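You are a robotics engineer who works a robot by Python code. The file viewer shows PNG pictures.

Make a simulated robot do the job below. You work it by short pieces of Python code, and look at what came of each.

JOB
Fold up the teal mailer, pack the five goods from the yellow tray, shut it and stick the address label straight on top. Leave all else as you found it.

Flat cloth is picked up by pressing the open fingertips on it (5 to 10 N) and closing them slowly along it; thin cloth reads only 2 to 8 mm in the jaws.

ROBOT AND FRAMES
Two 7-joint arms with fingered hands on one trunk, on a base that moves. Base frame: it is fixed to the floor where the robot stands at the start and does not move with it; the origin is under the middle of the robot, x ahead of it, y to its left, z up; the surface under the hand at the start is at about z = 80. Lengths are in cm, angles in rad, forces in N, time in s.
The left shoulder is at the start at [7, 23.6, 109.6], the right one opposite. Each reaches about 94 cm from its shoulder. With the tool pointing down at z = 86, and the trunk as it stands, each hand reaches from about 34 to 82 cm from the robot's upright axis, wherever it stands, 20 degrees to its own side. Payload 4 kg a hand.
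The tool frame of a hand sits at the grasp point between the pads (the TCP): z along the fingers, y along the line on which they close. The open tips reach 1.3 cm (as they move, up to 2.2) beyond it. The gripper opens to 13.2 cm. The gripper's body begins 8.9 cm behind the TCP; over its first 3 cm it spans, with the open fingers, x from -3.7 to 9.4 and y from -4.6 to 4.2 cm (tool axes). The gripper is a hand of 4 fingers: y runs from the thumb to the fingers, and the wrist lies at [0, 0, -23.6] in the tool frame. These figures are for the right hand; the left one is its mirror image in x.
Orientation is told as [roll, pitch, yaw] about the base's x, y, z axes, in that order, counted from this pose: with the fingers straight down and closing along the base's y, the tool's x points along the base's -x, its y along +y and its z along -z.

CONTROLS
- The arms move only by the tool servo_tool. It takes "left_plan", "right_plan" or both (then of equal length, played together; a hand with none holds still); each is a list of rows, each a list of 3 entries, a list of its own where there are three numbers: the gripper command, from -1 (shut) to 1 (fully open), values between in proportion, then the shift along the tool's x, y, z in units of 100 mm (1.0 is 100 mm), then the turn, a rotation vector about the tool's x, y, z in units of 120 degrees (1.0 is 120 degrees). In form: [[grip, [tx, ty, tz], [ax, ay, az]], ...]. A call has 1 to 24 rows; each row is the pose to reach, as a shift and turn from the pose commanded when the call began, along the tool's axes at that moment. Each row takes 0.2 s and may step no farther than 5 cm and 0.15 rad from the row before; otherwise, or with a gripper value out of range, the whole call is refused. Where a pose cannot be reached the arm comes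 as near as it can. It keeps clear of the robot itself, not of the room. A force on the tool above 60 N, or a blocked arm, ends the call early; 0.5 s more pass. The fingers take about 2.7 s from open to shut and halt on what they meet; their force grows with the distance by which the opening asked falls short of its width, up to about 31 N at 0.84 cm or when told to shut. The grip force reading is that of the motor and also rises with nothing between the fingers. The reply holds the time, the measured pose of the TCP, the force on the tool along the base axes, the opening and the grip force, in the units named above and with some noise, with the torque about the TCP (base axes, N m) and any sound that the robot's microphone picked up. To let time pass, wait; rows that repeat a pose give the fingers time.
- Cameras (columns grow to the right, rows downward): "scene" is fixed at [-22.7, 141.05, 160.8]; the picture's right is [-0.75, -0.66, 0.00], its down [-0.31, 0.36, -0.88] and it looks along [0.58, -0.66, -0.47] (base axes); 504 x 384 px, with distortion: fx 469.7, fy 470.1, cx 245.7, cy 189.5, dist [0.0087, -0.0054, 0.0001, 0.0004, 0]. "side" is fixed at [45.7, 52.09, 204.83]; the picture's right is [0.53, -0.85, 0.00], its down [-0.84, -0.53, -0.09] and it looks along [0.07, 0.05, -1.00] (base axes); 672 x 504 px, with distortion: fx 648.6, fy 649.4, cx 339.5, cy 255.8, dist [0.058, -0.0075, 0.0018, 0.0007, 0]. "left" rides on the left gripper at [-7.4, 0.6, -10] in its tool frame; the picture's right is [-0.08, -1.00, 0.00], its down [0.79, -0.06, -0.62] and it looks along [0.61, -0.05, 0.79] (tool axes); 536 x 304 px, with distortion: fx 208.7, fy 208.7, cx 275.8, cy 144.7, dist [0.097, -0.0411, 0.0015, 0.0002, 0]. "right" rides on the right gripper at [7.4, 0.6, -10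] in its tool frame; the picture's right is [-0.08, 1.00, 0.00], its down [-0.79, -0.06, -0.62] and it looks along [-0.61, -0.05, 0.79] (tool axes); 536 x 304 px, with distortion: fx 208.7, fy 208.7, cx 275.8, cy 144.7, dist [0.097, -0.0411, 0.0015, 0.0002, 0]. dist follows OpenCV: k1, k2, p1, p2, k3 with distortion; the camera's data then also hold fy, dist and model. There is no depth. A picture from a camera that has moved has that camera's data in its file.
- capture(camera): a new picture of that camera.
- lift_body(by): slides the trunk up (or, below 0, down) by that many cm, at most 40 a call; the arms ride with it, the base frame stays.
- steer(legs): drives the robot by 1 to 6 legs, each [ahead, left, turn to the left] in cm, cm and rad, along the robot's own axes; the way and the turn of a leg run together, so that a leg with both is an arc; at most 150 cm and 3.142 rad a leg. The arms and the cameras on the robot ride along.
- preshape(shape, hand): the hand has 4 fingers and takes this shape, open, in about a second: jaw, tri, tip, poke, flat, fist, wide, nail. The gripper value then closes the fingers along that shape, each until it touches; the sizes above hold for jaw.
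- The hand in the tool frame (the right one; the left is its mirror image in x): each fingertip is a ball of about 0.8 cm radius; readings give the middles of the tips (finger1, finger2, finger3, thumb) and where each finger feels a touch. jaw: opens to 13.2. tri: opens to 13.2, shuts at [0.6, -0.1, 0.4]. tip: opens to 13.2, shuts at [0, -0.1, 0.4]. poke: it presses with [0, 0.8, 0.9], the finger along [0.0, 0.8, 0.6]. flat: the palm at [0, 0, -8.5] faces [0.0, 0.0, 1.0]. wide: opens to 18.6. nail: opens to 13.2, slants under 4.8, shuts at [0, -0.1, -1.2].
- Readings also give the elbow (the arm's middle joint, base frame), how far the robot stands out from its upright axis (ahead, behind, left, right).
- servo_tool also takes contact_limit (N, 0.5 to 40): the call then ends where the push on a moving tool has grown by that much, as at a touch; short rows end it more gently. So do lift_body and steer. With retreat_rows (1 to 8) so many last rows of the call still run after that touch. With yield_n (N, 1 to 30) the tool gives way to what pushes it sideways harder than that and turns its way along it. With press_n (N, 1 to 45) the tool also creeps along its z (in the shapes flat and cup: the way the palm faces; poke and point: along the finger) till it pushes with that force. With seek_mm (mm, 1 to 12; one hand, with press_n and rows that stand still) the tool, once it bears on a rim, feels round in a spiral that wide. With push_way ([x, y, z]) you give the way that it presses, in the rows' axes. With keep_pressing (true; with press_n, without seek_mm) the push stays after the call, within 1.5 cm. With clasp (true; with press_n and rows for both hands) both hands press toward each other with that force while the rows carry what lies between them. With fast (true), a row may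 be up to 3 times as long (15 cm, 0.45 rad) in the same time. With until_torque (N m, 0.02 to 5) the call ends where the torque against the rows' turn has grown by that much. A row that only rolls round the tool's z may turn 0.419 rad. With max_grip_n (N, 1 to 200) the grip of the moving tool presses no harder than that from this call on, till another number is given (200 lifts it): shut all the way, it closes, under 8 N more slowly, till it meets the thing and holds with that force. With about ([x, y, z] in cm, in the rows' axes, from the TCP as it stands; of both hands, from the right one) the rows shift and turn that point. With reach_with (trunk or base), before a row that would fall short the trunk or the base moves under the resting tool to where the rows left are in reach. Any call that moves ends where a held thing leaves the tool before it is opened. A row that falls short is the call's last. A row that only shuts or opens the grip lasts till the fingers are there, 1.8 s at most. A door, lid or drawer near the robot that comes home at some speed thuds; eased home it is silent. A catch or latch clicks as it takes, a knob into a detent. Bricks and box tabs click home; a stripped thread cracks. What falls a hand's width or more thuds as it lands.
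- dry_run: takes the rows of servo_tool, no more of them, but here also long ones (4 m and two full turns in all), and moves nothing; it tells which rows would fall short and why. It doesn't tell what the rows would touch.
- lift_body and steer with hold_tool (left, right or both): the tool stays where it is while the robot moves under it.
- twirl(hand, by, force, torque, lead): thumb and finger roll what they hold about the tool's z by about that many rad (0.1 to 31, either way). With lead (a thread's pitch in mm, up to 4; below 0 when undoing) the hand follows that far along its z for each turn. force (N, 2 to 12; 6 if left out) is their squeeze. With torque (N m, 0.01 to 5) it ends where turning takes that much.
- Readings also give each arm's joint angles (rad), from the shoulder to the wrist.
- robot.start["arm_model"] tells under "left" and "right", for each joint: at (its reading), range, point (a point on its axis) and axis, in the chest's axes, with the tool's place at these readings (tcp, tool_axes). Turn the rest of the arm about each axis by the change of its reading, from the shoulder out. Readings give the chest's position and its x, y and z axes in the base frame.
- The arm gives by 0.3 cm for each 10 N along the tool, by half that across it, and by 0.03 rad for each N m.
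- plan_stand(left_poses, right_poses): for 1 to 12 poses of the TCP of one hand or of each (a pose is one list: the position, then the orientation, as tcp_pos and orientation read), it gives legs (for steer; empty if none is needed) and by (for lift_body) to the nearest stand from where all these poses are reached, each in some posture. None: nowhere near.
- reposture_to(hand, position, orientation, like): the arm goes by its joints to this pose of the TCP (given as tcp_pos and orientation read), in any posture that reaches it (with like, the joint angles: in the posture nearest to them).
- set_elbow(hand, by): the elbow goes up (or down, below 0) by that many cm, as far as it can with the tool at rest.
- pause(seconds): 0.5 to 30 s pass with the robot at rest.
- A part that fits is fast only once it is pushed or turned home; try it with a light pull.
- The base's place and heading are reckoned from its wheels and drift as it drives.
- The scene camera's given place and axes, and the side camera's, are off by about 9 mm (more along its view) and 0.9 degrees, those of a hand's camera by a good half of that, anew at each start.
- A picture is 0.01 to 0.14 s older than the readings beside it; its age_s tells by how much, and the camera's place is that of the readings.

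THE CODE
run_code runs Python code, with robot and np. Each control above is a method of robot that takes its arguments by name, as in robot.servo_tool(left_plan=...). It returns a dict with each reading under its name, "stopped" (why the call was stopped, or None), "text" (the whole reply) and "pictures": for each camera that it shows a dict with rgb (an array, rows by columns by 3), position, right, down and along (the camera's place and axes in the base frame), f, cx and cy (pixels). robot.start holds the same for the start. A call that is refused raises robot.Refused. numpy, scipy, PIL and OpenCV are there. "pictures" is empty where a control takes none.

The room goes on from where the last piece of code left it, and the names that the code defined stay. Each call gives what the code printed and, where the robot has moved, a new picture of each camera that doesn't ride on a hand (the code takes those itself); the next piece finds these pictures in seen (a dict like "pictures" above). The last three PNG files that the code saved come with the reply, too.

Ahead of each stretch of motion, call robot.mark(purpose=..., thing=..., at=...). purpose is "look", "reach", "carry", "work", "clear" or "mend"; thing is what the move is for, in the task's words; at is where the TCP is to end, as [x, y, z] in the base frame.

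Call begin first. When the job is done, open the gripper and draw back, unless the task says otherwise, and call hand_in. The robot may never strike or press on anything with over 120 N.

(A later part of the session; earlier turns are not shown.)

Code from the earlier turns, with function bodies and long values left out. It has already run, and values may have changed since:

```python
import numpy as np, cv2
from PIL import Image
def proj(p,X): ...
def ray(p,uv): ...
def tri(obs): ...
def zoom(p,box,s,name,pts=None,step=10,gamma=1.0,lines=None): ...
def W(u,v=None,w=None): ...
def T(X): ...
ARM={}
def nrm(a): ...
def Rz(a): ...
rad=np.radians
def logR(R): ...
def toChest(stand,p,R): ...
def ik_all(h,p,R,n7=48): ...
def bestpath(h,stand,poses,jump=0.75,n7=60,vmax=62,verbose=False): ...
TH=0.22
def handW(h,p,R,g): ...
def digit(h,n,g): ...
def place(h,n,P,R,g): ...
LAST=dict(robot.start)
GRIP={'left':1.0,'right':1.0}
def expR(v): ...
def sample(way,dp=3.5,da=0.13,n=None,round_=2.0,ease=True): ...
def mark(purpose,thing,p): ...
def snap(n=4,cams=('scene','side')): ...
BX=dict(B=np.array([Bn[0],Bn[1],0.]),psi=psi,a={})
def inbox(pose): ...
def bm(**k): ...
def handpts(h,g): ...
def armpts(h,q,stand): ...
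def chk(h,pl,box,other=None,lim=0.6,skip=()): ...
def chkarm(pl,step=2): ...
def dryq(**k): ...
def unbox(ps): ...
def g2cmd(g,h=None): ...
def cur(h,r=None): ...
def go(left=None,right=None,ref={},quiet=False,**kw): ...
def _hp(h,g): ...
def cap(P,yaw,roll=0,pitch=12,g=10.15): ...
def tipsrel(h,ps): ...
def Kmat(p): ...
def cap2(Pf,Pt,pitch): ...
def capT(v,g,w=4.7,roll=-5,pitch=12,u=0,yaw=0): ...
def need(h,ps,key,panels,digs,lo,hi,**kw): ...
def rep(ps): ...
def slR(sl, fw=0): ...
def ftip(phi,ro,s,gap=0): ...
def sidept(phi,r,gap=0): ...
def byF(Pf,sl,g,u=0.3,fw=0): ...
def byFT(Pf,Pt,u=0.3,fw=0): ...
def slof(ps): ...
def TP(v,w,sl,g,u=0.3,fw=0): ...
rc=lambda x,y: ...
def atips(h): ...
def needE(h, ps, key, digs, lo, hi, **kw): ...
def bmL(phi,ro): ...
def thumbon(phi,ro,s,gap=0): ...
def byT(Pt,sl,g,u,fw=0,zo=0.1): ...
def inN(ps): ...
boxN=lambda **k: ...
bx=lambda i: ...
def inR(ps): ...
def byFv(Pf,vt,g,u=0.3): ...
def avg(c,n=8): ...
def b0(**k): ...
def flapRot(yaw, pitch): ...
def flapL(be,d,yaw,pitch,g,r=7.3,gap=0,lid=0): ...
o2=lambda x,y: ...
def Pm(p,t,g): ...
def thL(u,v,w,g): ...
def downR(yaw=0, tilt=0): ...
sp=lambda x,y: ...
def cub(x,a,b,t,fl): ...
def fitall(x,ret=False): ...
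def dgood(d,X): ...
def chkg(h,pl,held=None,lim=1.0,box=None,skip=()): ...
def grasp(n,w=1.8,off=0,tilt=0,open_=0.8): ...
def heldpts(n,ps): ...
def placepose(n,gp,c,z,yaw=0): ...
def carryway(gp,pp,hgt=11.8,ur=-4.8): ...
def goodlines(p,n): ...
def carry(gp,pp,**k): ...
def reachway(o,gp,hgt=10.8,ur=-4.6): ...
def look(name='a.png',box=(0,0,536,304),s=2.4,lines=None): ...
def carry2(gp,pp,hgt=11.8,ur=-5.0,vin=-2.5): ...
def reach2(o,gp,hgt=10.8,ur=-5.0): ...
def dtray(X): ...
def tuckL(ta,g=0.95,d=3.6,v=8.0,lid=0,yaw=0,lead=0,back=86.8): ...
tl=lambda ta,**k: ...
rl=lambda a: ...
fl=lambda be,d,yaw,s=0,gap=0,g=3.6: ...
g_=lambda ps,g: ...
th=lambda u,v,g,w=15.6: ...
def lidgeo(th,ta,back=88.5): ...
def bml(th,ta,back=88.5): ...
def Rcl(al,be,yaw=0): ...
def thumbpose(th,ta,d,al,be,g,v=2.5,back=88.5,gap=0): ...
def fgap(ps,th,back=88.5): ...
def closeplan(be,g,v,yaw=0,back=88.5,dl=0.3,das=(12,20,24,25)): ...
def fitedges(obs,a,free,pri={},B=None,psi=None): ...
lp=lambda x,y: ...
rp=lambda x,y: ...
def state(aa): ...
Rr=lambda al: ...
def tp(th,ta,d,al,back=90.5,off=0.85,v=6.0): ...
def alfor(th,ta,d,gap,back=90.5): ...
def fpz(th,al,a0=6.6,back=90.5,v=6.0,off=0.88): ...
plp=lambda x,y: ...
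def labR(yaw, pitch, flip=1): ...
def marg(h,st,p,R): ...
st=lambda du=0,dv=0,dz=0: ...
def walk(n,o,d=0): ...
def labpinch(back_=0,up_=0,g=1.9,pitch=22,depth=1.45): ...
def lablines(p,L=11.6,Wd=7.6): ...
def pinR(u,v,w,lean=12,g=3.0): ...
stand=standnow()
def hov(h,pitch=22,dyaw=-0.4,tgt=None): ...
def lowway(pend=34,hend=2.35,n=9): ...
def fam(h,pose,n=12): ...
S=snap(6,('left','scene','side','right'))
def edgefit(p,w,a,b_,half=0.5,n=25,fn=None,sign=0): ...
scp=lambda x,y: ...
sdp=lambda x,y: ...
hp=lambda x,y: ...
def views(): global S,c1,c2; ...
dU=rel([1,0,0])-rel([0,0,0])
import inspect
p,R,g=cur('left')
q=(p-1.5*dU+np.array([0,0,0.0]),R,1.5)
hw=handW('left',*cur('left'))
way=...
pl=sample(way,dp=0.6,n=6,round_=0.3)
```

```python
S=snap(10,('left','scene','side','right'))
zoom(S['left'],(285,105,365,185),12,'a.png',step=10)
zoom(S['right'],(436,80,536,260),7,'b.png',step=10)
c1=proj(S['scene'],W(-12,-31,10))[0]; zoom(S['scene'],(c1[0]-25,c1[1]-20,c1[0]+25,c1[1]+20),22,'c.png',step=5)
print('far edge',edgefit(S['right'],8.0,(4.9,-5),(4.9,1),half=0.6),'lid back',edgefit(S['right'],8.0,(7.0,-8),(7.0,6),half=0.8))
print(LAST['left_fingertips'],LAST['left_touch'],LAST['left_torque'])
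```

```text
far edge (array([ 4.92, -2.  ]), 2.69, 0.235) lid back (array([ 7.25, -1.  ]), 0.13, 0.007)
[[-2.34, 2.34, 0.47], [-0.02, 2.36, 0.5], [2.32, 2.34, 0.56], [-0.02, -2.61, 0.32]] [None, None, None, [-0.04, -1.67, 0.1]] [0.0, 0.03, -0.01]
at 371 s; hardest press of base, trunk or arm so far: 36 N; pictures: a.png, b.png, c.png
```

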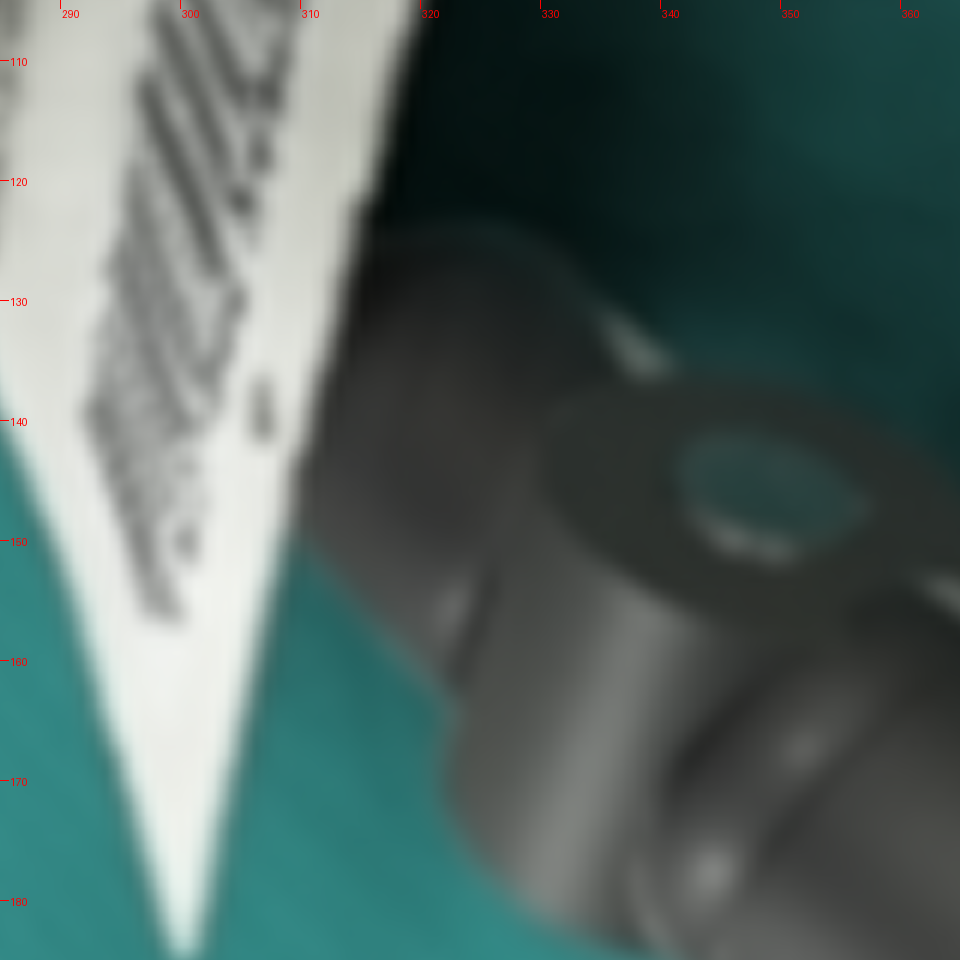

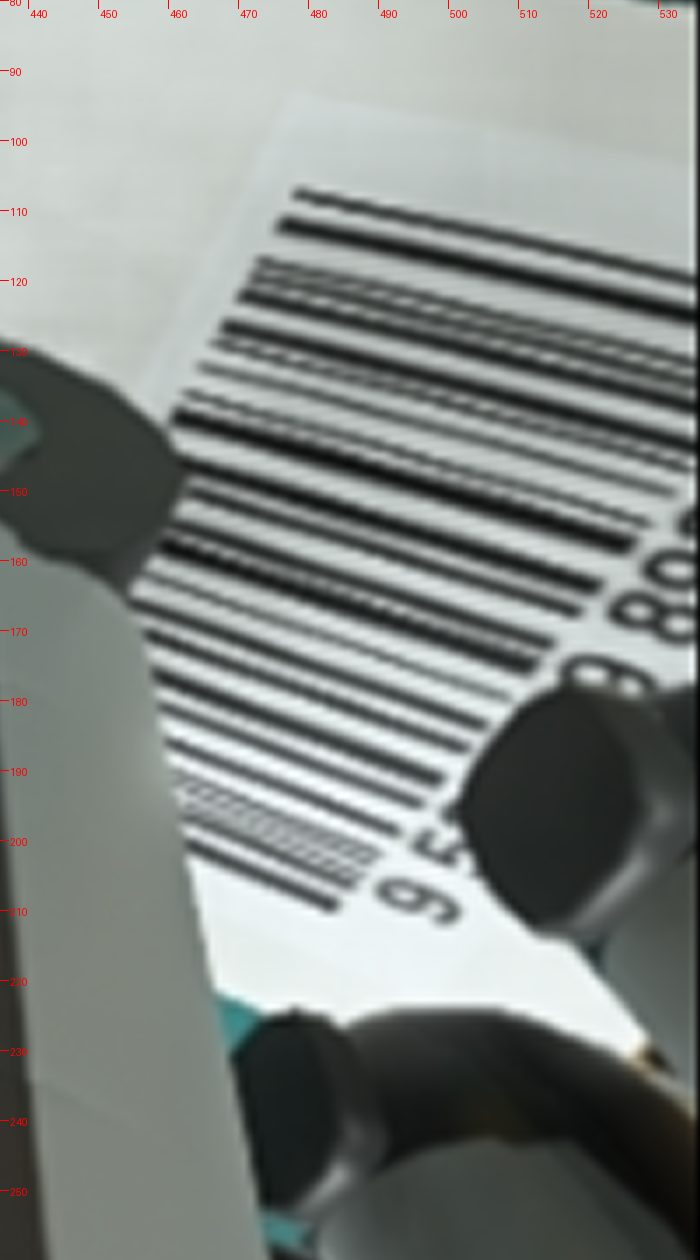

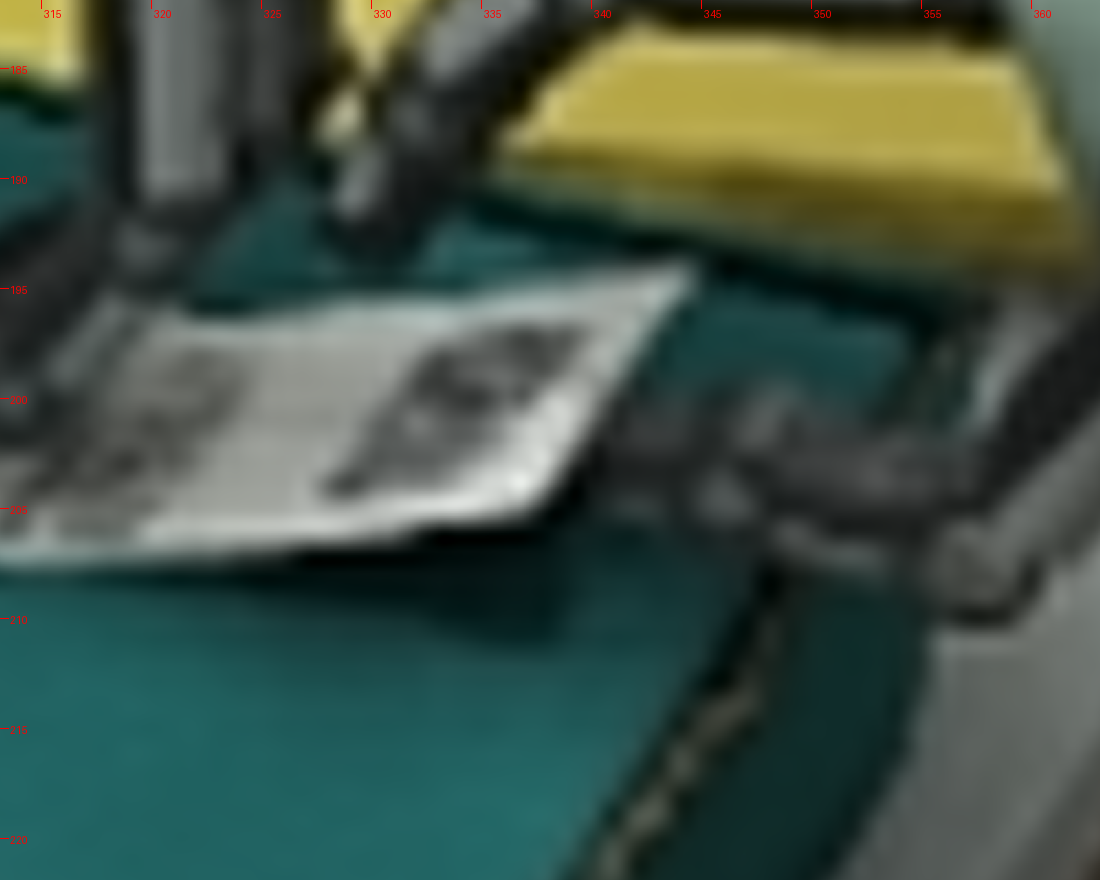

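```python
print(BX)
print('far edge',edgefit(S['right'],8.0,(5.1,-0.3),(5.1,1.3),half=0.5),'left edge',edgefit(S['right'],8.0,(2.6,1.7),(4.8,1.7),half=0.5))
print('side back',edgefit(S['side'],8.0,(7.1,0),(7.1,10),half=0.8),'side far',edgefit(S['side'],8.0,(4.9,-1.0),(4.9,1.2),half=0.6))
for g in (1.5,3.3,7,13):
    X,r_=handW('left',np.zeros(3),np.eye(3),g)['th']; print(g,X[::len(X)//8].round(1)[:,1:].tolist())
```

```text
{'B': array([ -6.7, -29.4,   0. ]), 'psi': np.float64(0.03316125578789226), 'a': {'front': 88.5, 'back': 89.5, 'lid': 91, 'earBL': 90, 'earFL': 90, 'sideL': 89, 'rollL': 180, 'earBR': 90, 'earFR': 90, 'sideR': 88.5, 'rollR': 180, 'dustR': 93, 'tuck': 87, 'dustL': 94}}
far edge (array([4.96, 0.5 ]), 22.12, 0.119) left edge (array([3.7 , 1.82]), -7.05, 0.204)
side back (array([7.18, 5.  ]), 0.73, 0.042) side far (array([4.78, 0.1 ]), 1.72, 0.264)
1.5 [[-2.8, -9.2], [-3.4, -7.6], [-4.0, -5.9], [-4.6, -4.2], [-4.1, -3.2], [-3.7, -2.2], [-3.2, -1.1], [-2.7, -0.6], [-2.2, -0.1]]
3.3 [[-2.8, -9.2], [-3.7, -7.7], [-4.6, -6.2], [-5.5, -4.7], [-5.2, -3.6], [-4.9, -2.5], [-4.6, -1.4], [-4.2, -0.8], [-3.9, -0.2]]
7 [[-2.8, -9.2], [-3.8, -7.8], [-4.8, -6.3], [-5.8, -4.8], [-6.2, -3.8], [-6.5, -2.8], [-6.9, -1.7], [-7.0, -1.0], [-7.1, -0.3]]
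13 [[-3.0, -7.9], [-4.6, -7.4], [-6.2, -7.0], [-7.9, -6.5], [-9.1, -6.0], [-10.4, -5.5], [-11.7, -5.0], [-12.0, -4.5], [-12.3, -4.0]]
at 371 s; hardest press of base, trunk or arm so far: 36 N; pictures: none, as the robot has not moved
```

```python
BX['B']=np.array([-7.3,-29.4,0.]); BX['psi']=rad(2.2); dU=Rz(BX['psi'])@np.array([1.,0,0])
print(atips('left'),cur('left')[2],cur('right')[2])
def thang(g):
    X=handW('left',np.zeros(3),np.eye(3),g)['th'][0]; t=digit('left','th',g); d=t-X[-4]; return np.arctan2(d[1],d[2])
print([(g,round(np.degrees(thang(g)))) for g in (1.5,2.4,3.3,5,6,7.4)])
def peelpath(roll,dpitch,yaw,g1,n=18):
    p0,R0,g0=cur('left'); c=p0+R0@digit('left','th',g0); nl=nrm(0.3*dU+np.array([0,0,.95])); out=[]; Rt0=R0@expR(np.array([-thang(g0),0,0])); 
    dV=np.cross([0,0,1.],dU)
    for i in range(1,n+1):
        s=i/n; sr=min(1,s*1.35); g=g0+(g1-g0)*s
        R=Rz(rad(yaw)*s)@expR(dV*rad(dpitch)*s)@expR(-dU*rad(roll)*sr)@R0
        Rt=R@expR(np.array([-thang(g),0,0])); om=logR(Rt@Rt0.T); Rt0=Rt
        c=c-0.9*np.cross(om,0.8*nl); out.append((c-R@digit('left','th',g),R,g))
    return out,c
oR=handW('right',*cur('right'))
for a in ((45,15,0,7.0),(45,15,-15,7.0),(40,20,-10,6.5),(50,20,0,6.0),(35,10,0,7.0)):
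    pl,c=peelpath(*a); print(a,'thumb end',unbox((c,np.eye(3),0))[0].round(2),'z',pl[-1][1][:,2].round(2),'y',pl[-1][1][:,1].round(2))
    chk('left',pl,bm(),other=oR,lim=0.8); print(dryq(left=pl+[(pl[-1][0]-3*dU,*pl[-1][1:])]))
    b,Q=bestpath('left',stand,[(q[0],q[1]) for q in pl[::4]+[pl[-1]]]); print(b, Q[-1].round(2) if b is not None else Q)
```

```text
[[-2.49, -4.32, 13.81], [-2.45, -2.0, 13.81], [-2.4, 0.34, 13.76], [-5.16, -1.99, 9.64]] 2.8 3.000000000000001
[(1.5, 37), (2.4, 31), (3.3, 25), (5, 10), (6, -1), (7.4, -16)]
(45, 15, 0, 7.0) thumb end [-5.87 -2.49  9.44] z [ 0.75 -0.34 -0.57] y [0.63 0.63 0.45]
left 18 rows; near: [(-1.1, 8, 'fcT', 'other.fo'), (-0.8, 8, 'fc', 'other.palm'), (-0.6, 8, 'fc', 'other.fo'), (-0.4, 5, 'fcT', 'other.fm'), (-0.4, 9, 'fcT', 'other.palm'), (-0.3, 5, 'fmT', 'other.fo'), (-0.1, 6, 'fm', 'other.fo'), (0.1, 5, 'fc', 'other.fm'), (0.5, 0, 'th', 'front'), (0.5, 0, 'th', 'lid')]
every row is in reach
0.27047449353998565 [ 2.18  0.55 -2.22  2.13 -0.6  -0.58 -2.69]
(45, 15, -15, 7.0) thumb end [-5.93 -2.35  9.46] z [ 0.64 -0.52 -0.57] y [0.77 0.45 0.45]
left 18 rows; near: [(-1.3, 9, 'fc', 'other.palm'), (-1.2, 9, 'fc', 'other.fo'), (-1.1, 9, 'fcT', 'other.fo'), (-0.9, 7, 'fmT', 'other.fo'), (-0.7, 6, 'fcT', 'other.fm'), (-0.6, 7, 'fm', 'other.fo'), (-0.3, 9, 'fcT', 'other.palm'), (-0.1, 6, 'fc', 'other.fm'), (0.1, 7, 'fm', 'other.palm'), (0.2, 3, 'foT', 'other.fo')]
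every row is in reach
0.1067914466124623 [ 0.56 -0.24 -0.27  1.97  1.24 -1.78 -0.46]
(40, 20, -10, 6.5) thumb end [-5.93 -2.36  9.46] z [ 0.62 -0.42 -0.66] y [0.78 0.45 0.44]
left 18 rows; near: [(-1.4, 10, 'fc', 'other.palm'), (-1.2, 10, 'fc', 'other.fo'), (-1.2, 10, 'fcT', 'other.fo'), (-1.0, 7, 'fcT', 'other.fm'), (-0.9, 7, 'fmT', 'other.fo'), (-0.7, 7, 'fm', 'other.fo'), (-0.5, 7, 'fc', 'other.fm'), (0.1, 7, 'fm', 'other.palm'), (0.2, 4, 'foT', 'other.fo'), (0.2, 10, 'fcT', 'other.palm')]
every row is in reach
0.2276284189224751 [ 0.54 -0.17 -0.33  2.    0.81 -1.78  0.05]
(50, 20, 0, 6.0) thumb end [-5.81 -2.57  9.42] z [ 0.71 -0.37 -0.6 ] y [0.65 0.68 0.34]
left 18 rows; near: [(-1.1, 9, 'fcT', 'other.fo'), (-0.8, 8, 'fc', 'other.fo'), (-0.5, 6, 'fmT', 'other.fo'), (-0.2, 6, 'fcT', 'other.fm'), (-0.1, 7, 'fc', 'other.palm'), (0.1, 5, 'fm', 'other.fo'), (0.1, 6, 'fc', 'other.fm'), (0.4, 0, 'th', 'lid'), (0.5, 0, 'th', 'front'), (0.5, 0, 'th', 'tuck')]
every row is in reach
0.26800586925716463 [ 2.04  0.63 -2.07  2.11 -0.67 -0.55 -2.69]
(35, 10, 0, 7.0) thumb end [-5.85 -2.36  9.44] z [ 0.78 -0.27 -0.56] y [0.61 0.52 0.6 ]
left 18 rows; near: [(-1.5, 10, 'fc', 'other.palm'), (-1.4, 10, 'fcT', 'other.fo'), (-1.2, 10, 'fcT', 'other.palm'), (-1.0, 10, 'fc', 'other.fo'), (-0.6, 7, 'fmT', 'other.fo'), (-0.4, 6, 'fcT', 'other.fm'), (-0.1, 7, 'fm', 'other.fo'), (0.1, 7, 'fc', 'other.fm'), (0.1, 7, 'fm', 'other.palm'), (0.1, 17, 'fc', 'other.pod')]
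every row is in reach
0.2631497001444116 [ 2.22  0.45 -2.2   2.12 -0.74 -0.61 -2.69]
at 371 s; hardest press of base, trunk or arm so far: 36 N; pictures: scene, side
```

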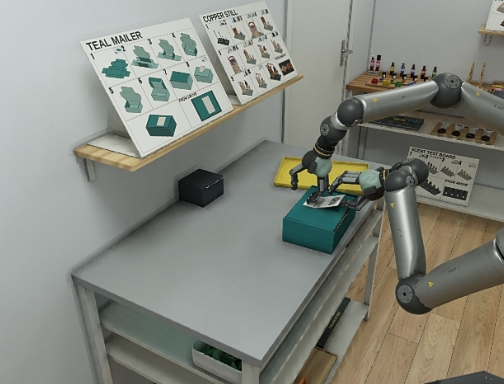

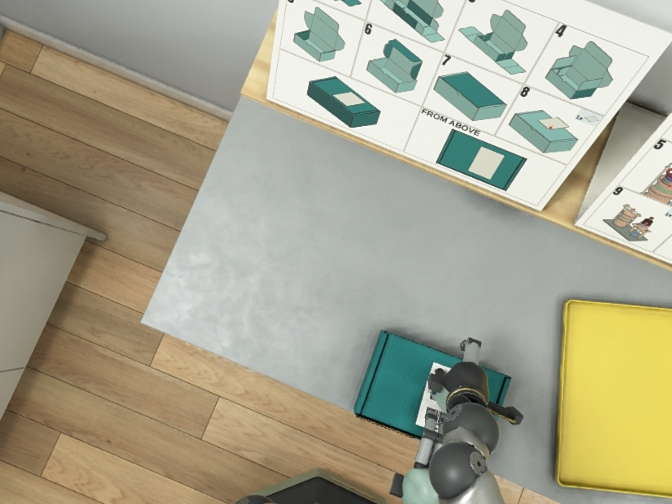

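```python
gs=np.linspace(1.5,4,51); ya=np.array(LAST['left_fingertips'])
g_act=gs[np.argmin([abs(digit('left','th',g)[1]-digit('left','fm',g)[1]-(ya[3,1]-ya[:3,1].mean())) for g in gs])]
print(g_act,digit('left','th',g_act),digit('left','fm',g_act),ya[3]); GRIP['left']=g2cmd(g_act,'left')
def peelpath(roll,dpitch,yaw,g1,n=22,nr=10,n0=6,du=0.0):
    p0,R0,g0=cur('left'); c=p0+R0@digit('left','th',g0); nl=nrm(0.3*dU+np.array([0,0,.95])); out=[]; Rt0=R0@expR(np.array([-thang(g0),0,0])); 
    dV=np.cross([0,0,1.],dU)
    for i in range(1,n+1):
        sr=min(1,i/nr); s=max(0,(i-n0)/(n-n0)); g=g0+(g1-g0)*s
        R=Rz(rad(yaw)*i/n)@expR(dV*rad(dpitch)*s)@expR(-dU*rad(roll)*sr)@R0
        Rt=R@expR(np.array([-thang(g),0,0])); om=logR(Rt@Rt0.T); Rt0=Rt
        c=c-0.9*np.cross(om,0.8*nl)+dU*du/n; out.append((c-R@digit('left','th',g),R,g))
    return out,c
for a in ((55,25,0,6.5),(55,25,10,6.5),(50,25,10,7.0),(60,30,10,6.0),(55,35,15,6.0)):
    pl,c=peelpath(*a); print(a,'thumb end',unbox((c,np.eye(3),0))[0].round(2),'z',pl[-1][1][:,2].round(2),'y',pl[-1][1][:,1].round(2))
    chk('left',pl,bm(),other=oR,lim=0.8); print(dryq(left=pl+[(pl[-1][0]-3*dU,*pl[-1][1:])]))
    Q=ik_all('left',*toChest(stand,*pl[-1][:2]),120); q0=np.array(LAST['left_joint angles']); k=np.abs(Q-q0).max(1).argmin(); print(Q[k].round(2))
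print(ARM['left']['lo'],ARM['left']['hi'])
```

```text
2.4 [ 0.  -2.6  0.4] [0.  2.4 0.5] [-0.02 -2.61  0.32]
(55, 25, 0, 6.5) thumb end [-5.65 -2.61  9.78] z [ 0.67 -0.4  -0.63] y [0.65 0.73 0.23]
left 22 rows; near: [(-0.0, 10, 'fcT', 'other.fo'), (0.6, 0, 'th', 'lid'), (0.6, 0, 'th', 'tuck'), (0.6, 9, 'fc', 'other.fo'), (0.7, 7, 'fmT', 'other.fo'), (0.8, 0, 'th', 'front'), (1.1, 7, 'fcT', 'other.fm'), (1.2, 7, 'fm', 'other.fo'), (1.3, 0, 'fmT', 'other.fm'), (1.3, 0, 'foT', 'other.fo')]
left hand would fall short: row 20, 21, 22, 23 (row 20: joint 5, 7 at its end (1 is at the shoulder); short by 0.4 cm and 0.07 rad; another posture of
[ 0.37 -0.39 -0.05  2.09 -0.   -1.67  0.83]
(55, 25, 10, 6.5) thumb end [-5.61 -2.71  9.77] z [ 0.73 -0.27 -0.63] y [0.51 0.83 0.23]
left 22 rows; near: [(0.5, 8, 'fcT', 'other.fo'), (0.6, 0, 'th', 'lid'), (0.6, 0, 'th', 'tuck'), (0.8, 0, 'th', 'front'), (1.0, 6, 'fmT', 'other.fo'), (1.0, 8, 'fc', 'other.fo'), (1.3, 0, 'fmT', 'other.fm'), (1.3, 0, 'foT', 'other.fo'), (1.3, 6, 'fcT', 'other.fm'), (1.4, 0, 'fcT', 'other.fc')]
every row is in reach
[ 0.37 -0.29 -0.07  2.13 -0.54 -1.66  1.54]
(50, 25, 10, 7.0) thumb end [-5.69 -2.66  9.79] z [ 0.71 -0.25 -0.66] y [0.54 0.79 0.28]
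left 22 rows; near: [(0.2, 9, 'fcT', 'other.fo'), (0.6, 0, 'th', 'lid'), (0.6, 0, 'th', 'tuck'), (0.8, 0, 'th', 'front'), (0.8, 7, 'fmT', 'other.fo'), (0.8, 8, 'fc', 'other.fo'), (1.1, 7, 'fcT', 'other.fm'), (1.3, 0, 'fcT', 'other.fc'), (1.3, 0, 'fmT', 'other.fm'), (1.3, 0, 'foT', 'other.fo')]
every row is in reach
[ 0.41 -0.27 -0.1   2.1  -0.47 -1.72  1.44]
(60, 30, 10, 6.0) thumb end [-5.6  -2.79  9.77] z [ 0.7  -0.31 -0.65] y [0.49 0.87 0.12]
left 22 rows; near: [(0.6, 0, 'th', 'lid'), (0.6, 0, 'th', 'tuck'), (0.6, 21, 'foT', 'lid'), (0.7, 8, 'fcT', 'other.fo'), (0.8, 0, 'th', 'front'), (1.1, 6, 'fmT', 'other.fo'), (1.1, 8, 'fc', 'other.fo'), (1.3, 0, 'fmT', 'other.fm'), (1.3, 0, 'foT', 'other.fo'), (1.4, 0, 'fcT', 'other.fc')]
every row is in reach
[ 0.35 -0.35 -0.03  2.13 -0.49 -1.68  1.54]
(55, 35, 15, 6.0) thumb end [-5.66 -2.81  9.79] z [ 0.64 -0.24 -0.73] y [0.46 0.88 0.11]
left 22 rows; near: [(0.6, 0, 'th', 'lid'), (0.6, 0, 'th', 'tuck'), (0.6, 8, 'fcT', 'other.fo'), (0.8, 0, 'th', 'front'), (0.8, 21, 'foT', 'lid'), (1.0, 8, 'fc', 'other.fo'), (1.1, 6, 'fmT', 'other.fo'), (1.3, 0, 'fcT', 'other.fc'), (1.3, 0, 'fmT', 'other.fm'), (1.3, 0, 'foT', 'other.fo')]
every row is in reach
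[ 0.43 -0.34 -0.06  2.07 -0.52 -1.82  1.64]
[-1.152 -0.401 -2.566  0.035 -1.466 -2.007 -3.002] [2.967 2.566 2.566 2.513 1.466 2.007 3.002]
at 371 s; hardest press of base, trunk or arm so far: 36 N; pictures: scene, side
```

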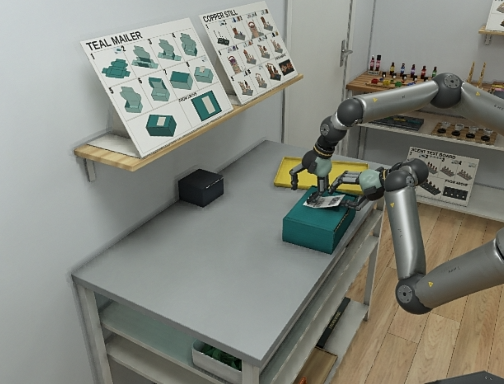

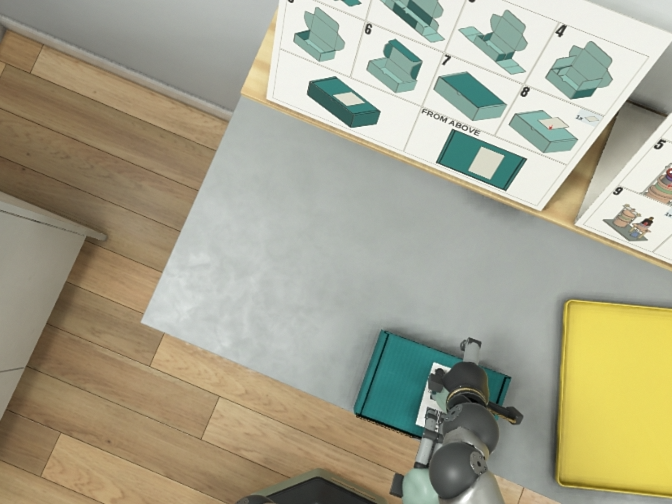

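```python
pl,c=peelpath(52,0,5,2.4,n=9,nr=9,n0=0)
chk('left',pl,bm(),other=oR,lim=0.8)
mark('mend','address label',pl[-1][0])
r=go(left=pl,contact_limit=4)
print(atips('right'),atips('left'),LAST['left_fingertips'],LAST['left_torque'])
S=snap(5,('left','scene','side','right'))
zoom(S['left'],(170,0,470,304),3.5,'a.png',step=20)
c2=proj(S['side'],W(-5,-31,9))[0]; zoom(S['side'],(c2[0]-70,c2[1]-65,c2[0]+80,c2[1]+65),8,'b.png',step=10)
c1=proj(S['scene'],W(-6,-31,10))[0]; im=Image.new('RGB',(1072,1328))
im.paste(zoom(S['scene'],(c1[0]-40,c1[1]-30,c1[0]+40,c1[1]+30),12,None,step=10),(0,0)); im.paste(zoom(S['right'],(0,0,536,304),2,None,step=20),(0,720)); im.save('c.png')
```

```text
left 9 rows; near: [(0.6, 0, 'th', 'lid'), (0.6, 0, 'th', 'tuck'), (0.8, 0, 'th', 'front'), (1.3, 0, 'fmT', 'other.fm'), (1.3, 0, 'foT', 'other.fo'), (1.3, 4, 'fmT', 'other.fo'), (1.4, 0, 'fcT', 'other.fc'), (1.5, 3, 'fcT', 'other.fm'), (1.6, 8, 'fcT', 'other.fo'), (1.7, 0, 'fc', 'other.fc')]
t 373.6 stopped: None
  left T [-11.5  -30.11  11.04] z [ 0.9  -0.29 -0.31] F [ 0.5 -2.8  0.4] open 3.15 gf 0.1 q [ 1.32  0.71 -1.68  2.23  0.05 -1.27  2.5 ] elb [-36.  12.  23.]
  right T [ -0.08 -31.16  10.33] z [ 0.34  0.01 -0.94] F [-2.9 -0.7 12.8] open 4.44 gf 0.0 q [ 2.   -0.08 -2.12  1.   -1.1   0.37 -0.48] elb [-33. -50.  42.]
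  > left_touch: [-, -, -, [-0.62, -2.09, 0.59]]
  > right_touch: [[2.33, 3.1, 1.44], [0.04, 3.08, 1.43], [-2.18, 3.05, 1.43], -]
  > left joints allow a turn about the tool's z of: [6.283, -2.443]
  > hardest press of base, trunk or arm so far: 36 N
  > stops so far: 1
[[4.47, -4.24, 8.81], [4.5, -2.02, 8.92], [4.5, 0.27, 8.86], [10.24, -2.04, 11.19]] [[-2.53, -0.41, 14.07], [-2.67, 0.98, 12.16], [-2.83, 2.5, 10.26], [-5.0, -2.52, 9.5]] [[-2.39, 2.46, 0.52], [-0.03, 2.4, 0.54], [2.41, 2.41, 0.49], [0.05, -2.58, 0.43]] [0.0, 0.0, -0.04]
at 374 s; hardest press of base, trunk or arm so far: 36 N; pictures: scene, side, a.png, b.png, c.png
```

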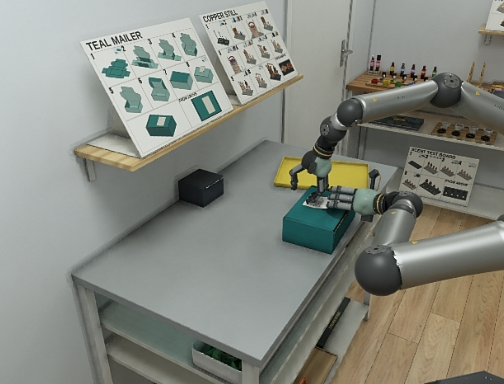

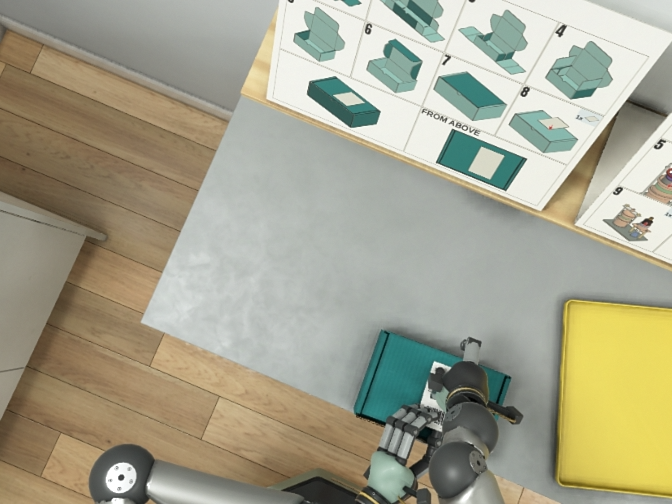

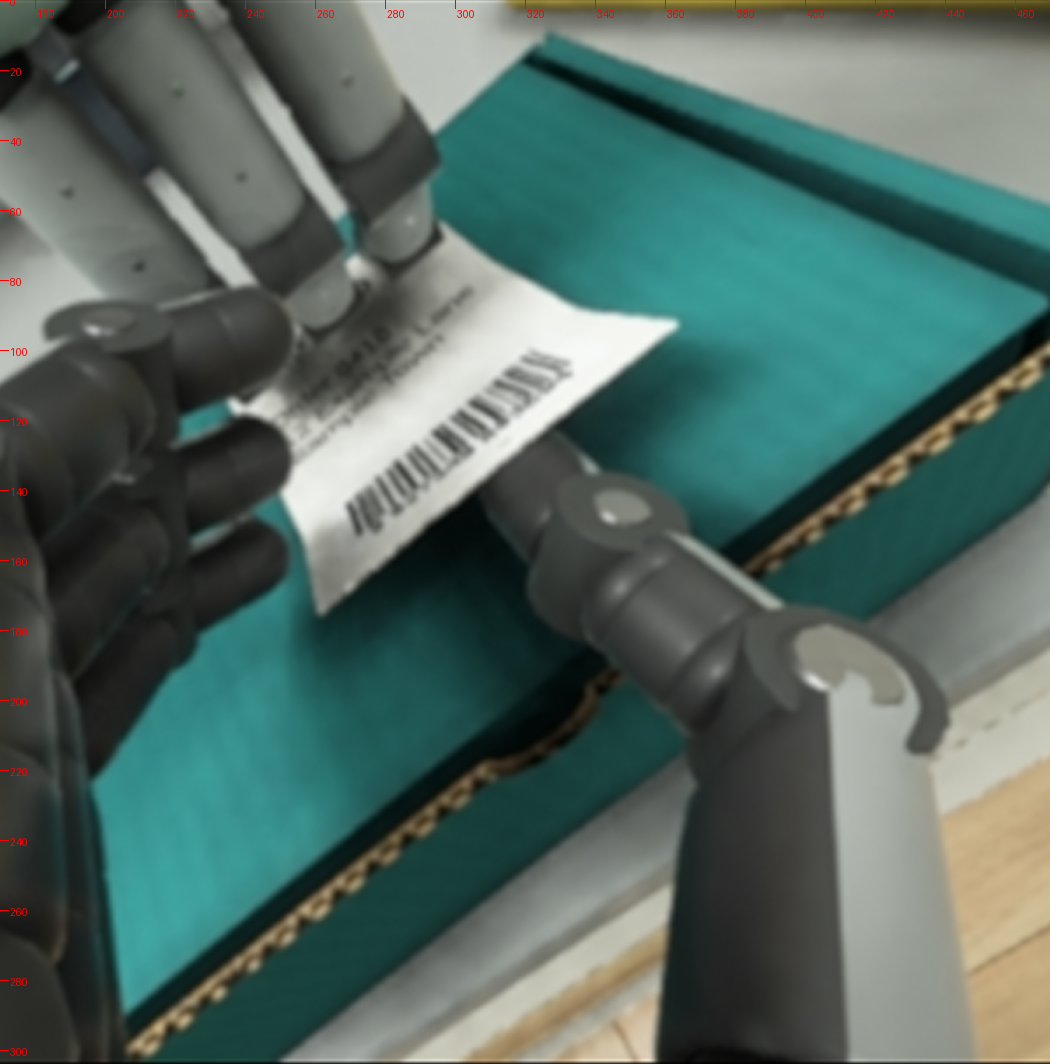

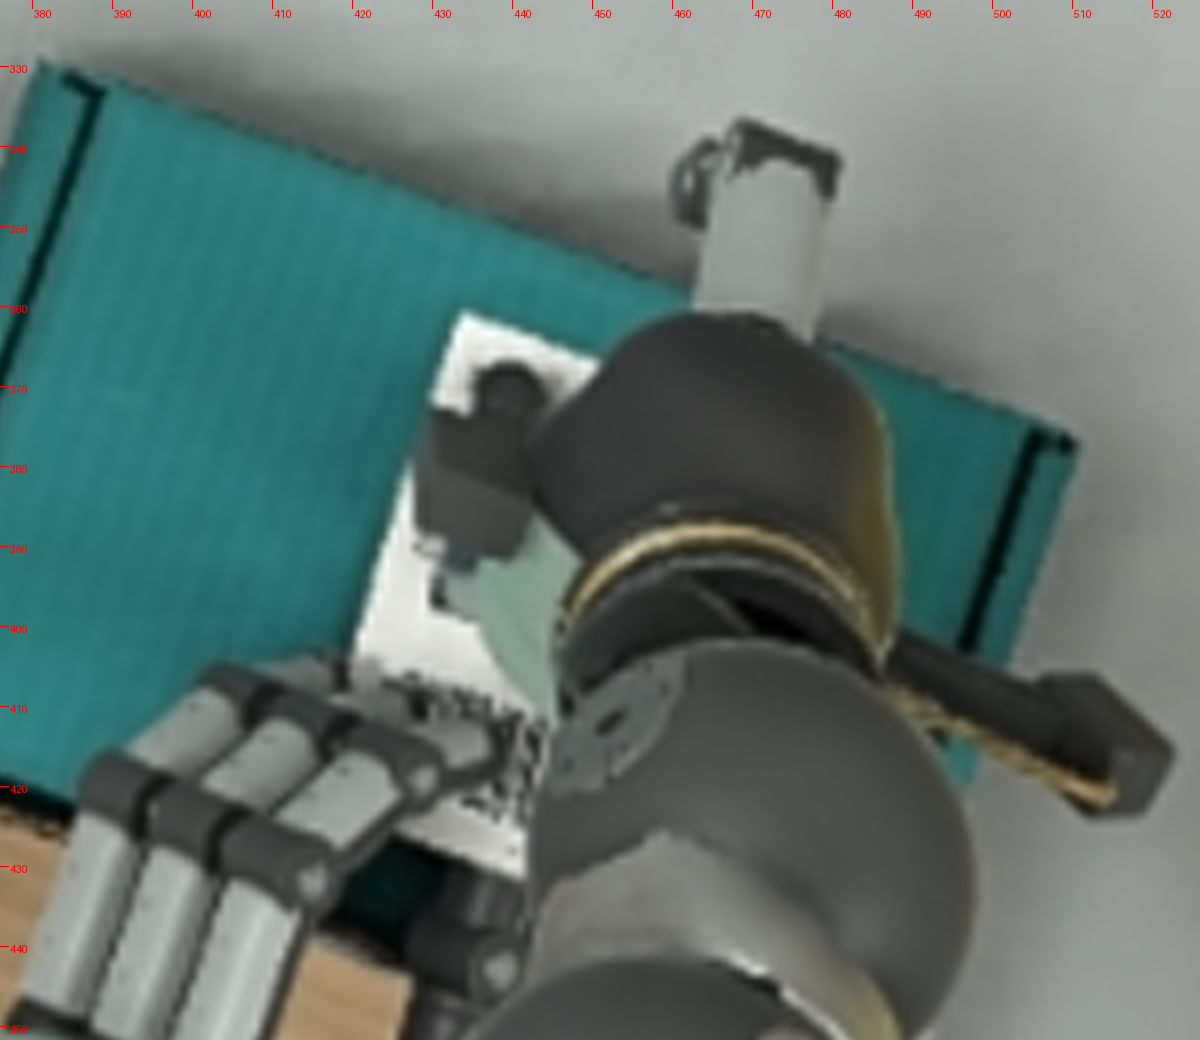

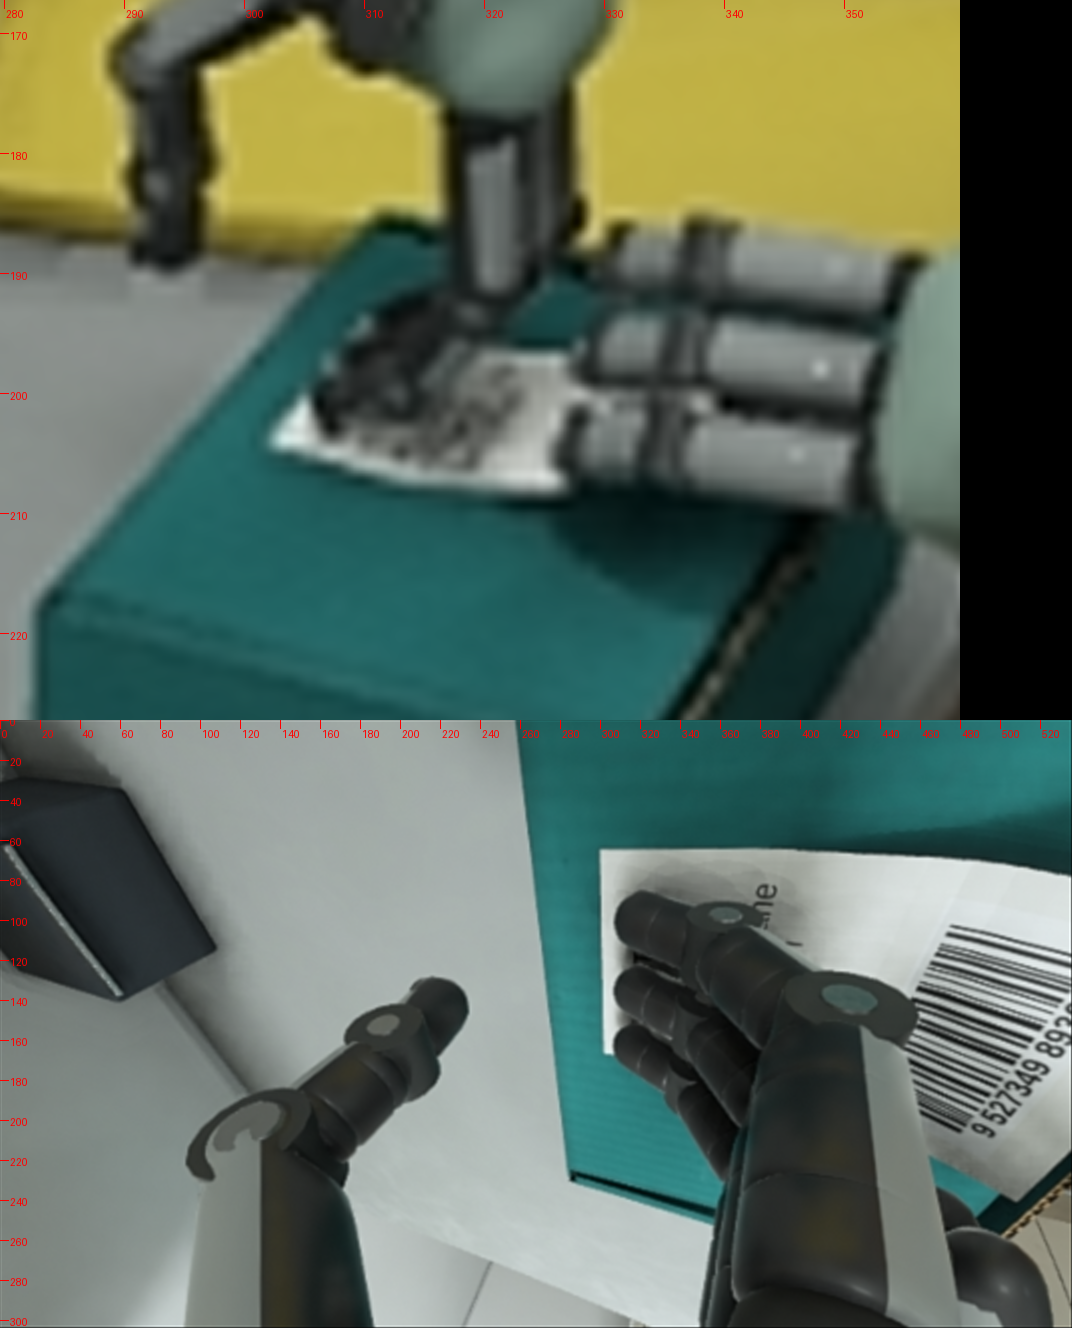

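```python
def toB(X): return unbox((T(X),np.eye(3),0))[0]
X,e=tri([(S['left'],np.array([364.3,92.3])),(S['right'],np.array([509.5,240.5]))]); print('near-right corner',toB(X).round(2),np.round(e,2))
# near-left corner: on its ray, level with the other
for nm,uv in (('NR',(364.3,92.3)),('NL',(260.7,176.3)),('J34R',(334.5,87.5)),('J34L',(256.5,152.5))):
    d=ray(S['left'],np.array(uv))[0]; o=S['left']['position']
    print(nm,[toB(o+d*((80+w-o[2])/d[2])).round(2).tolist() for w in (8.2,8.6,9.0,10.2,10.6,11.0)])
p,R,g=cur('left'); print('touch',unbox((p+R@np.array(LAST['left_touch'][3]),R,g))[0].round(2),'centre',atips('left')[3])
print('far edge',edgefit(S['right'],8.0,(5.7,0.6),(5.7,1.6),half=0.35,n=10),'left edge',edgefit(S['right'],8.0,(3.6,1.9),(5.4,1.9),half=0.35),'lid back',edgefit(S['right'],8.0,(7.85,-8),(7.85,6),half=0.8))
print(W(0,0,0)); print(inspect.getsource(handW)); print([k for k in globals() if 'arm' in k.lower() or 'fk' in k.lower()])
```

```text
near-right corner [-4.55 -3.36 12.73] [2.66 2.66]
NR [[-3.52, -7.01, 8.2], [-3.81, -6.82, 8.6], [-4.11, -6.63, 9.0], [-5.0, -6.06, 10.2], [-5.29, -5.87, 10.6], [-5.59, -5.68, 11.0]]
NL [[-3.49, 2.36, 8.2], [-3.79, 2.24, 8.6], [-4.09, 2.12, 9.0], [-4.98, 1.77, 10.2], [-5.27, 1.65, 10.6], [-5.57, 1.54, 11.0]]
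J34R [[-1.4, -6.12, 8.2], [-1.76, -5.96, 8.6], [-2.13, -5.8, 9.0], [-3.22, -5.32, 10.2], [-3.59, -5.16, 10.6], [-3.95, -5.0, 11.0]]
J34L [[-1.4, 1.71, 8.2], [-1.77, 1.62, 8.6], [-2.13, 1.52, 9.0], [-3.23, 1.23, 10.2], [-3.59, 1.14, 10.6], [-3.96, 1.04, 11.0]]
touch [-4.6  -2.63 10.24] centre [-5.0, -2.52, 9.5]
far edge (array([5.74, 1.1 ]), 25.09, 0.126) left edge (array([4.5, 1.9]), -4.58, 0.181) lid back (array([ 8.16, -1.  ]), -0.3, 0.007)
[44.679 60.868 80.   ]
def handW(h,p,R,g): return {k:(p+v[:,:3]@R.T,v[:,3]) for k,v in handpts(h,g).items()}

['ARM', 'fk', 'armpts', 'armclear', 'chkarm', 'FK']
at 374 s; hardest press of base, trunk or arm so far: 36 N; pictures: none, as the robot has not moved
```

```python
from scipy.spatial import cKDTree
oR=handW('right',*cur('right')); OP=np.vstack([v[0] for v in oR.values()]); ORr=np.concatenate([v[1] for v in oR.values()]); tr=cKDTree(OP)
MB=Rz(-BX['psi']); dV=np.cross([0,0,1.],dU)
lu=np.linspace(-5.3,5.8,24); LP=np.array([[u,v,8.0+max(0,(2-u))*0.32] for u in lu for v in np.linspace(-5.9,1.7,16)]); tl=cKDTree(LP)
HP={}
def hp(g):
    k=round(g*10)
    if k not in HP:
        h_=handpts('left',k/10); HP[k]=(np.vstack(list(h_.values())),np.concatenate([[n.startswith('th')]*len(v) for n,v in h_.items()]),digit('left','th',k/10),thang(k/10))
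    return HP[k]
def qclear(p,R,g):
    A,th,_,_=hp(g); X=p+A[:,:3]@R.T; r=A[:,3]; d,i=tr.query(X,k=4); c1=(d-ORr[i]-r[:,None]).min()
    Y=(X-BX['B'])@MB.T; dd=np.maximum(np.abs(Y-np.array([0,0,4.]))-np.array([8.0,12.3,4.05]),0); c2=(np.linalg.norm(dd,axis=1)-r).min()
    c3=(tl.query(Y[~th])[0]-r[~th]).min()
    return c1,c2,c3
def rollpath(om,g1,n=16,ga=1.0,dw=0.0):
    p0,R0,g0=cur('left'); c=p0+R0@digit('left','th',g0); c0=c.copy(); nl=nrm(0.28*dU+np.array([0,0,.96])); tn=np.cross(dV,nl); out=[]; Rt0=R0@expR(np.array([-thang(g0),0,0])); trav=0
    for i in range(1,n+1):
        s=i/n; g=g0+(g1-g0)*s**ga; R=expR(np.asarray(om)*s)@R0
        Rt=R@expR(np.array([-np.interp(g,GG,TH),0,0])); o=logR(Rt@Rt0.T); Rt0=Rt
        dc=-np.cross(o,0.8*nl); trav+=-dc@tn; c=c+dc; cc=c.copy(); cc[2]=c0[2]+dw*s
        out.append((cc-R@digit('left','th',g),R,g))
    return out,trav
GG=np.linspace(0.9,7.4,27); TH=np.array([thang(g) for g in GG])
rng=np.random.default_rng(0); res=[]
import time; t0=time.time()
while time.time()-t0<40:
    om=rad(np.array([rng.uniform(-35,35),rng.uniform(10,65),rng.uniform(-15,50)])); g1=rng.uniform(2.4,7.2); ga=rng.choice([0.6,1,1.6])
    pl,trav=rollpath(om,g1,8,ga)
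    if trav<0.7: continue
    C=np.array([qclear(*q) for q in pl]).min(0)
    if C[0]>0.6 and C[1]>0.35 and C[2]>0.2: res.append((trav,np.degrees(om).round(0),round(g1,1),ga,C.round(1),pl[-1][1][:,2].round(2),pl[-1][1][:,1].round(2)))
res.sort(key=lambda x:-x[0]); print(len(res))
for x in res[:25]: print(round(x[0],2),*x[1:])
```

```text
186
0.97 [-6. 46. 23.] 7.0 0.6 [0.8 0.7 2.6] [ 0.46 -0.07 -0.88] [0.34 0.94 0.1 ]
0.95 [-9. 45. 26.] 7.1 0.6 [0.9 0.7 2.7] [ 0.49 -0.06 -0.87] [0.27 0.96 0.09]
0.95 [-10.  50.  42.] 7.2 1.0 [1.2 0.7 1.3] [ 0.37  0.11 -0.92] [0.03 0.99 0.13]
0.93 [-6. 45. 32.] 6.9 0.6 [0.8 0.7 2.6] [ 0.47  0.06 -0.88] [0.2  0.96 0.17]
0.92 [-12.  48.  43.] 6.7 0.6 [1.1 0.7 2.5] [ 0.41  0.12 -0.91] [0.   0.99 0.13]
0.9 [-10.  48.  38.] 6.2 0.6 [0.9 0.7 2.2] [ 0.41  0.09 -0.91] [0.08 0.99 0.13]
0.88 [-0. 35. -1.] 7.2 0.6 [0.6 0.7 2.8] [ 0.56 -0.3  -0.78] [0.66 0.73 0.19]
0.88 [-8. 41. 25.] 6.9 0.6 [0.9 0.7 2.6] [ 0.54 -0.04 -0.84] [0.29 0.95 0.13]
0.88 [25. 38. 35.] 6.6 1.6 [0.6 0.6 0.7] [ 0.46  0.43 -0.78] [0.35 0.72 0.6 ]
0.87 [ 1. 36. 20.] 7.2 1.0 [0.7 0.7 1.3] [ 0.59 -0.02 -0.81] [0.4  0.88 0.27]
0.87 [-16.  44.  39.] 6.8 0.6 [1.1 0.4 2.5] [ 0.49  0.05 -0.87] [0.02 1.   0.07]
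0.87 [-6. 44. 21.] 6.1 0.6 [0.7 0.7 2.2] [ 0.5  -0.08 -0.87] [0.36 0.92 0.12]
0.86 [-2. 34.  2.] 7.2 0.6 [0.7 0.7 2.8] [ 0.59 -0.28 -0.76] [0.61 0.77 0.19]
0.86 [26. 38. 47.] 6.7 0.6 [1.  0.7 2.7] [ 0.39  0.57 -0.72] [0.19 0.72 0.67]
0.86 [21. 34. 33.] 7.0 1.6 [0.8 0.6 0.7] [ 0.54  0.36 -0.76] [0.32 0.74 0.59]
0.86 [27. 36. 39.] 6.8 1.6 [0.9 0.6 0.7] [ 0.47  0.49 -0.73] [0.29 0.7  0.65]
0.86 [ 0. 33. -3.] 7.2 0.6 [0.6 0.7 2.8] [ 0.57 -0.33 -0.75] [0.67 0.71 0.21]
0.85 [-11.  42.  38.] 7.1 1.0 [1.2 0.7 1.3] [ 0.5   0.09 -0.86] [0.06 0.99 0.14]
0.85 [-9. 47. 26.] 5.5 0.6 [0.7 0.5 1.8] [ 0.46 -0.05 -0.89] [0.27 0.96 0.08]
0.85 [30. 37. 44.] 6.6 0.6 [0.8 0.7 2.7] [ 0.41  0.58 -0.7 ] [0.25 0.67 0.7 ]
0.84 [22. 32. 29.] 6.9 1.6 [0.7 0.6 0.7] [ 0.58  0.32 -0.75] [0.37 0.72 0.59]
0.84 [-10.  41.  20.] 6.8 1.6 [0.7 0.6 0.5] [ 0.55 -0.13 -0.82] [0.35 0.93 0.09]
0.84 [26. 39. 39.] 6.2 1.6 [0.7 0.6 0.6] [ 0.42  0.49 -0.77] [0.3  0.72 0.62]
0.84 [-17.  41.  40.] 7.0 0.6 [1.1 0.6 2.6] [ 0.53  0.08 -0.84] [-0.    1.    0.09]
0.84 [-2. 39. 43.] 7.2 1.0 [0.7 0.7 1.3] [ 0.49  0.26 -0.83] [0.05 0.94 0.32]
at 374 s; hardest press of base, trunk or arm so far: 36 N; pictures: none, as the robot has not moved
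```

```python
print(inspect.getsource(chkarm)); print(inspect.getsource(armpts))
for om,g1,ga in (((-10,48,38),6.0,0.85),((-9,47,32),6.2,0.85),((-11,50,42),6.4,0.9)):
    pl,trav=rollpath(rad(np.array(om)),g1,22,ga); print(om,g1,round(trav,2),np.array([qclear(*q) for q in pl]).min(0).round(2))
    ex=pl+[(pl[-1][0]-3*dU,*pl[-1][1:])]
    chk('left',ex,bm(),other=oR,lim=0.8); print(dryq(left=ex))
    Q=ik_all('left',*toChest(stand,*pl[-1][:2]),120); q0=np.array(LAST['left_joint angles']); k=np.abs(Q-q0).max(1).argmin(); print(Q[k].round(2),'wrist',(pl[-1][0]-23.6*pl[-1][1][:,2]).round(1),'right wrist',(cur('right')[0]-23.6*cur('right')[1][:,2]).round(1))
```

```text
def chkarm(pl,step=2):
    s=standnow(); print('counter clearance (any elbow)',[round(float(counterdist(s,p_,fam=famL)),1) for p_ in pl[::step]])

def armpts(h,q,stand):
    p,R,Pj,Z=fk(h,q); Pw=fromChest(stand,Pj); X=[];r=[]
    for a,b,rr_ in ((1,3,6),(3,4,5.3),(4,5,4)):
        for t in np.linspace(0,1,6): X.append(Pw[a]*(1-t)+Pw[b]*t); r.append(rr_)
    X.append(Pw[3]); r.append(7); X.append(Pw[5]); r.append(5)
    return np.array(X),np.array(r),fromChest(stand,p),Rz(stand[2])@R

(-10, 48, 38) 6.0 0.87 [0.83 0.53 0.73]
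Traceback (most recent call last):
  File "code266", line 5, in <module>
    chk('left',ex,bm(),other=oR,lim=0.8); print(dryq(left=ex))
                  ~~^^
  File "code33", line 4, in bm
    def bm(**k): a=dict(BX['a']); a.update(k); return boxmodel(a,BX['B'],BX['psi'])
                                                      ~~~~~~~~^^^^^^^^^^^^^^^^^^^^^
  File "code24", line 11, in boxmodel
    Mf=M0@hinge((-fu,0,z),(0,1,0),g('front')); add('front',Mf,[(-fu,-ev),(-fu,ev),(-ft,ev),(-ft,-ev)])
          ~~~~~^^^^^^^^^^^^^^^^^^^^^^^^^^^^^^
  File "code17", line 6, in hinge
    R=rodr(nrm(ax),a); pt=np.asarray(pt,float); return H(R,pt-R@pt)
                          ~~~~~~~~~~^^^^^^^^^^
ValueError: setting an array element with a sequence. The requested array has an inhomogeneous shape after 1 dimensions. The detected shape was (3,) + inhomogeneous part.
at 374 s; hardest press of base, trunk or arm so far: 36 N; pictures: none, as the robot has not moved
```

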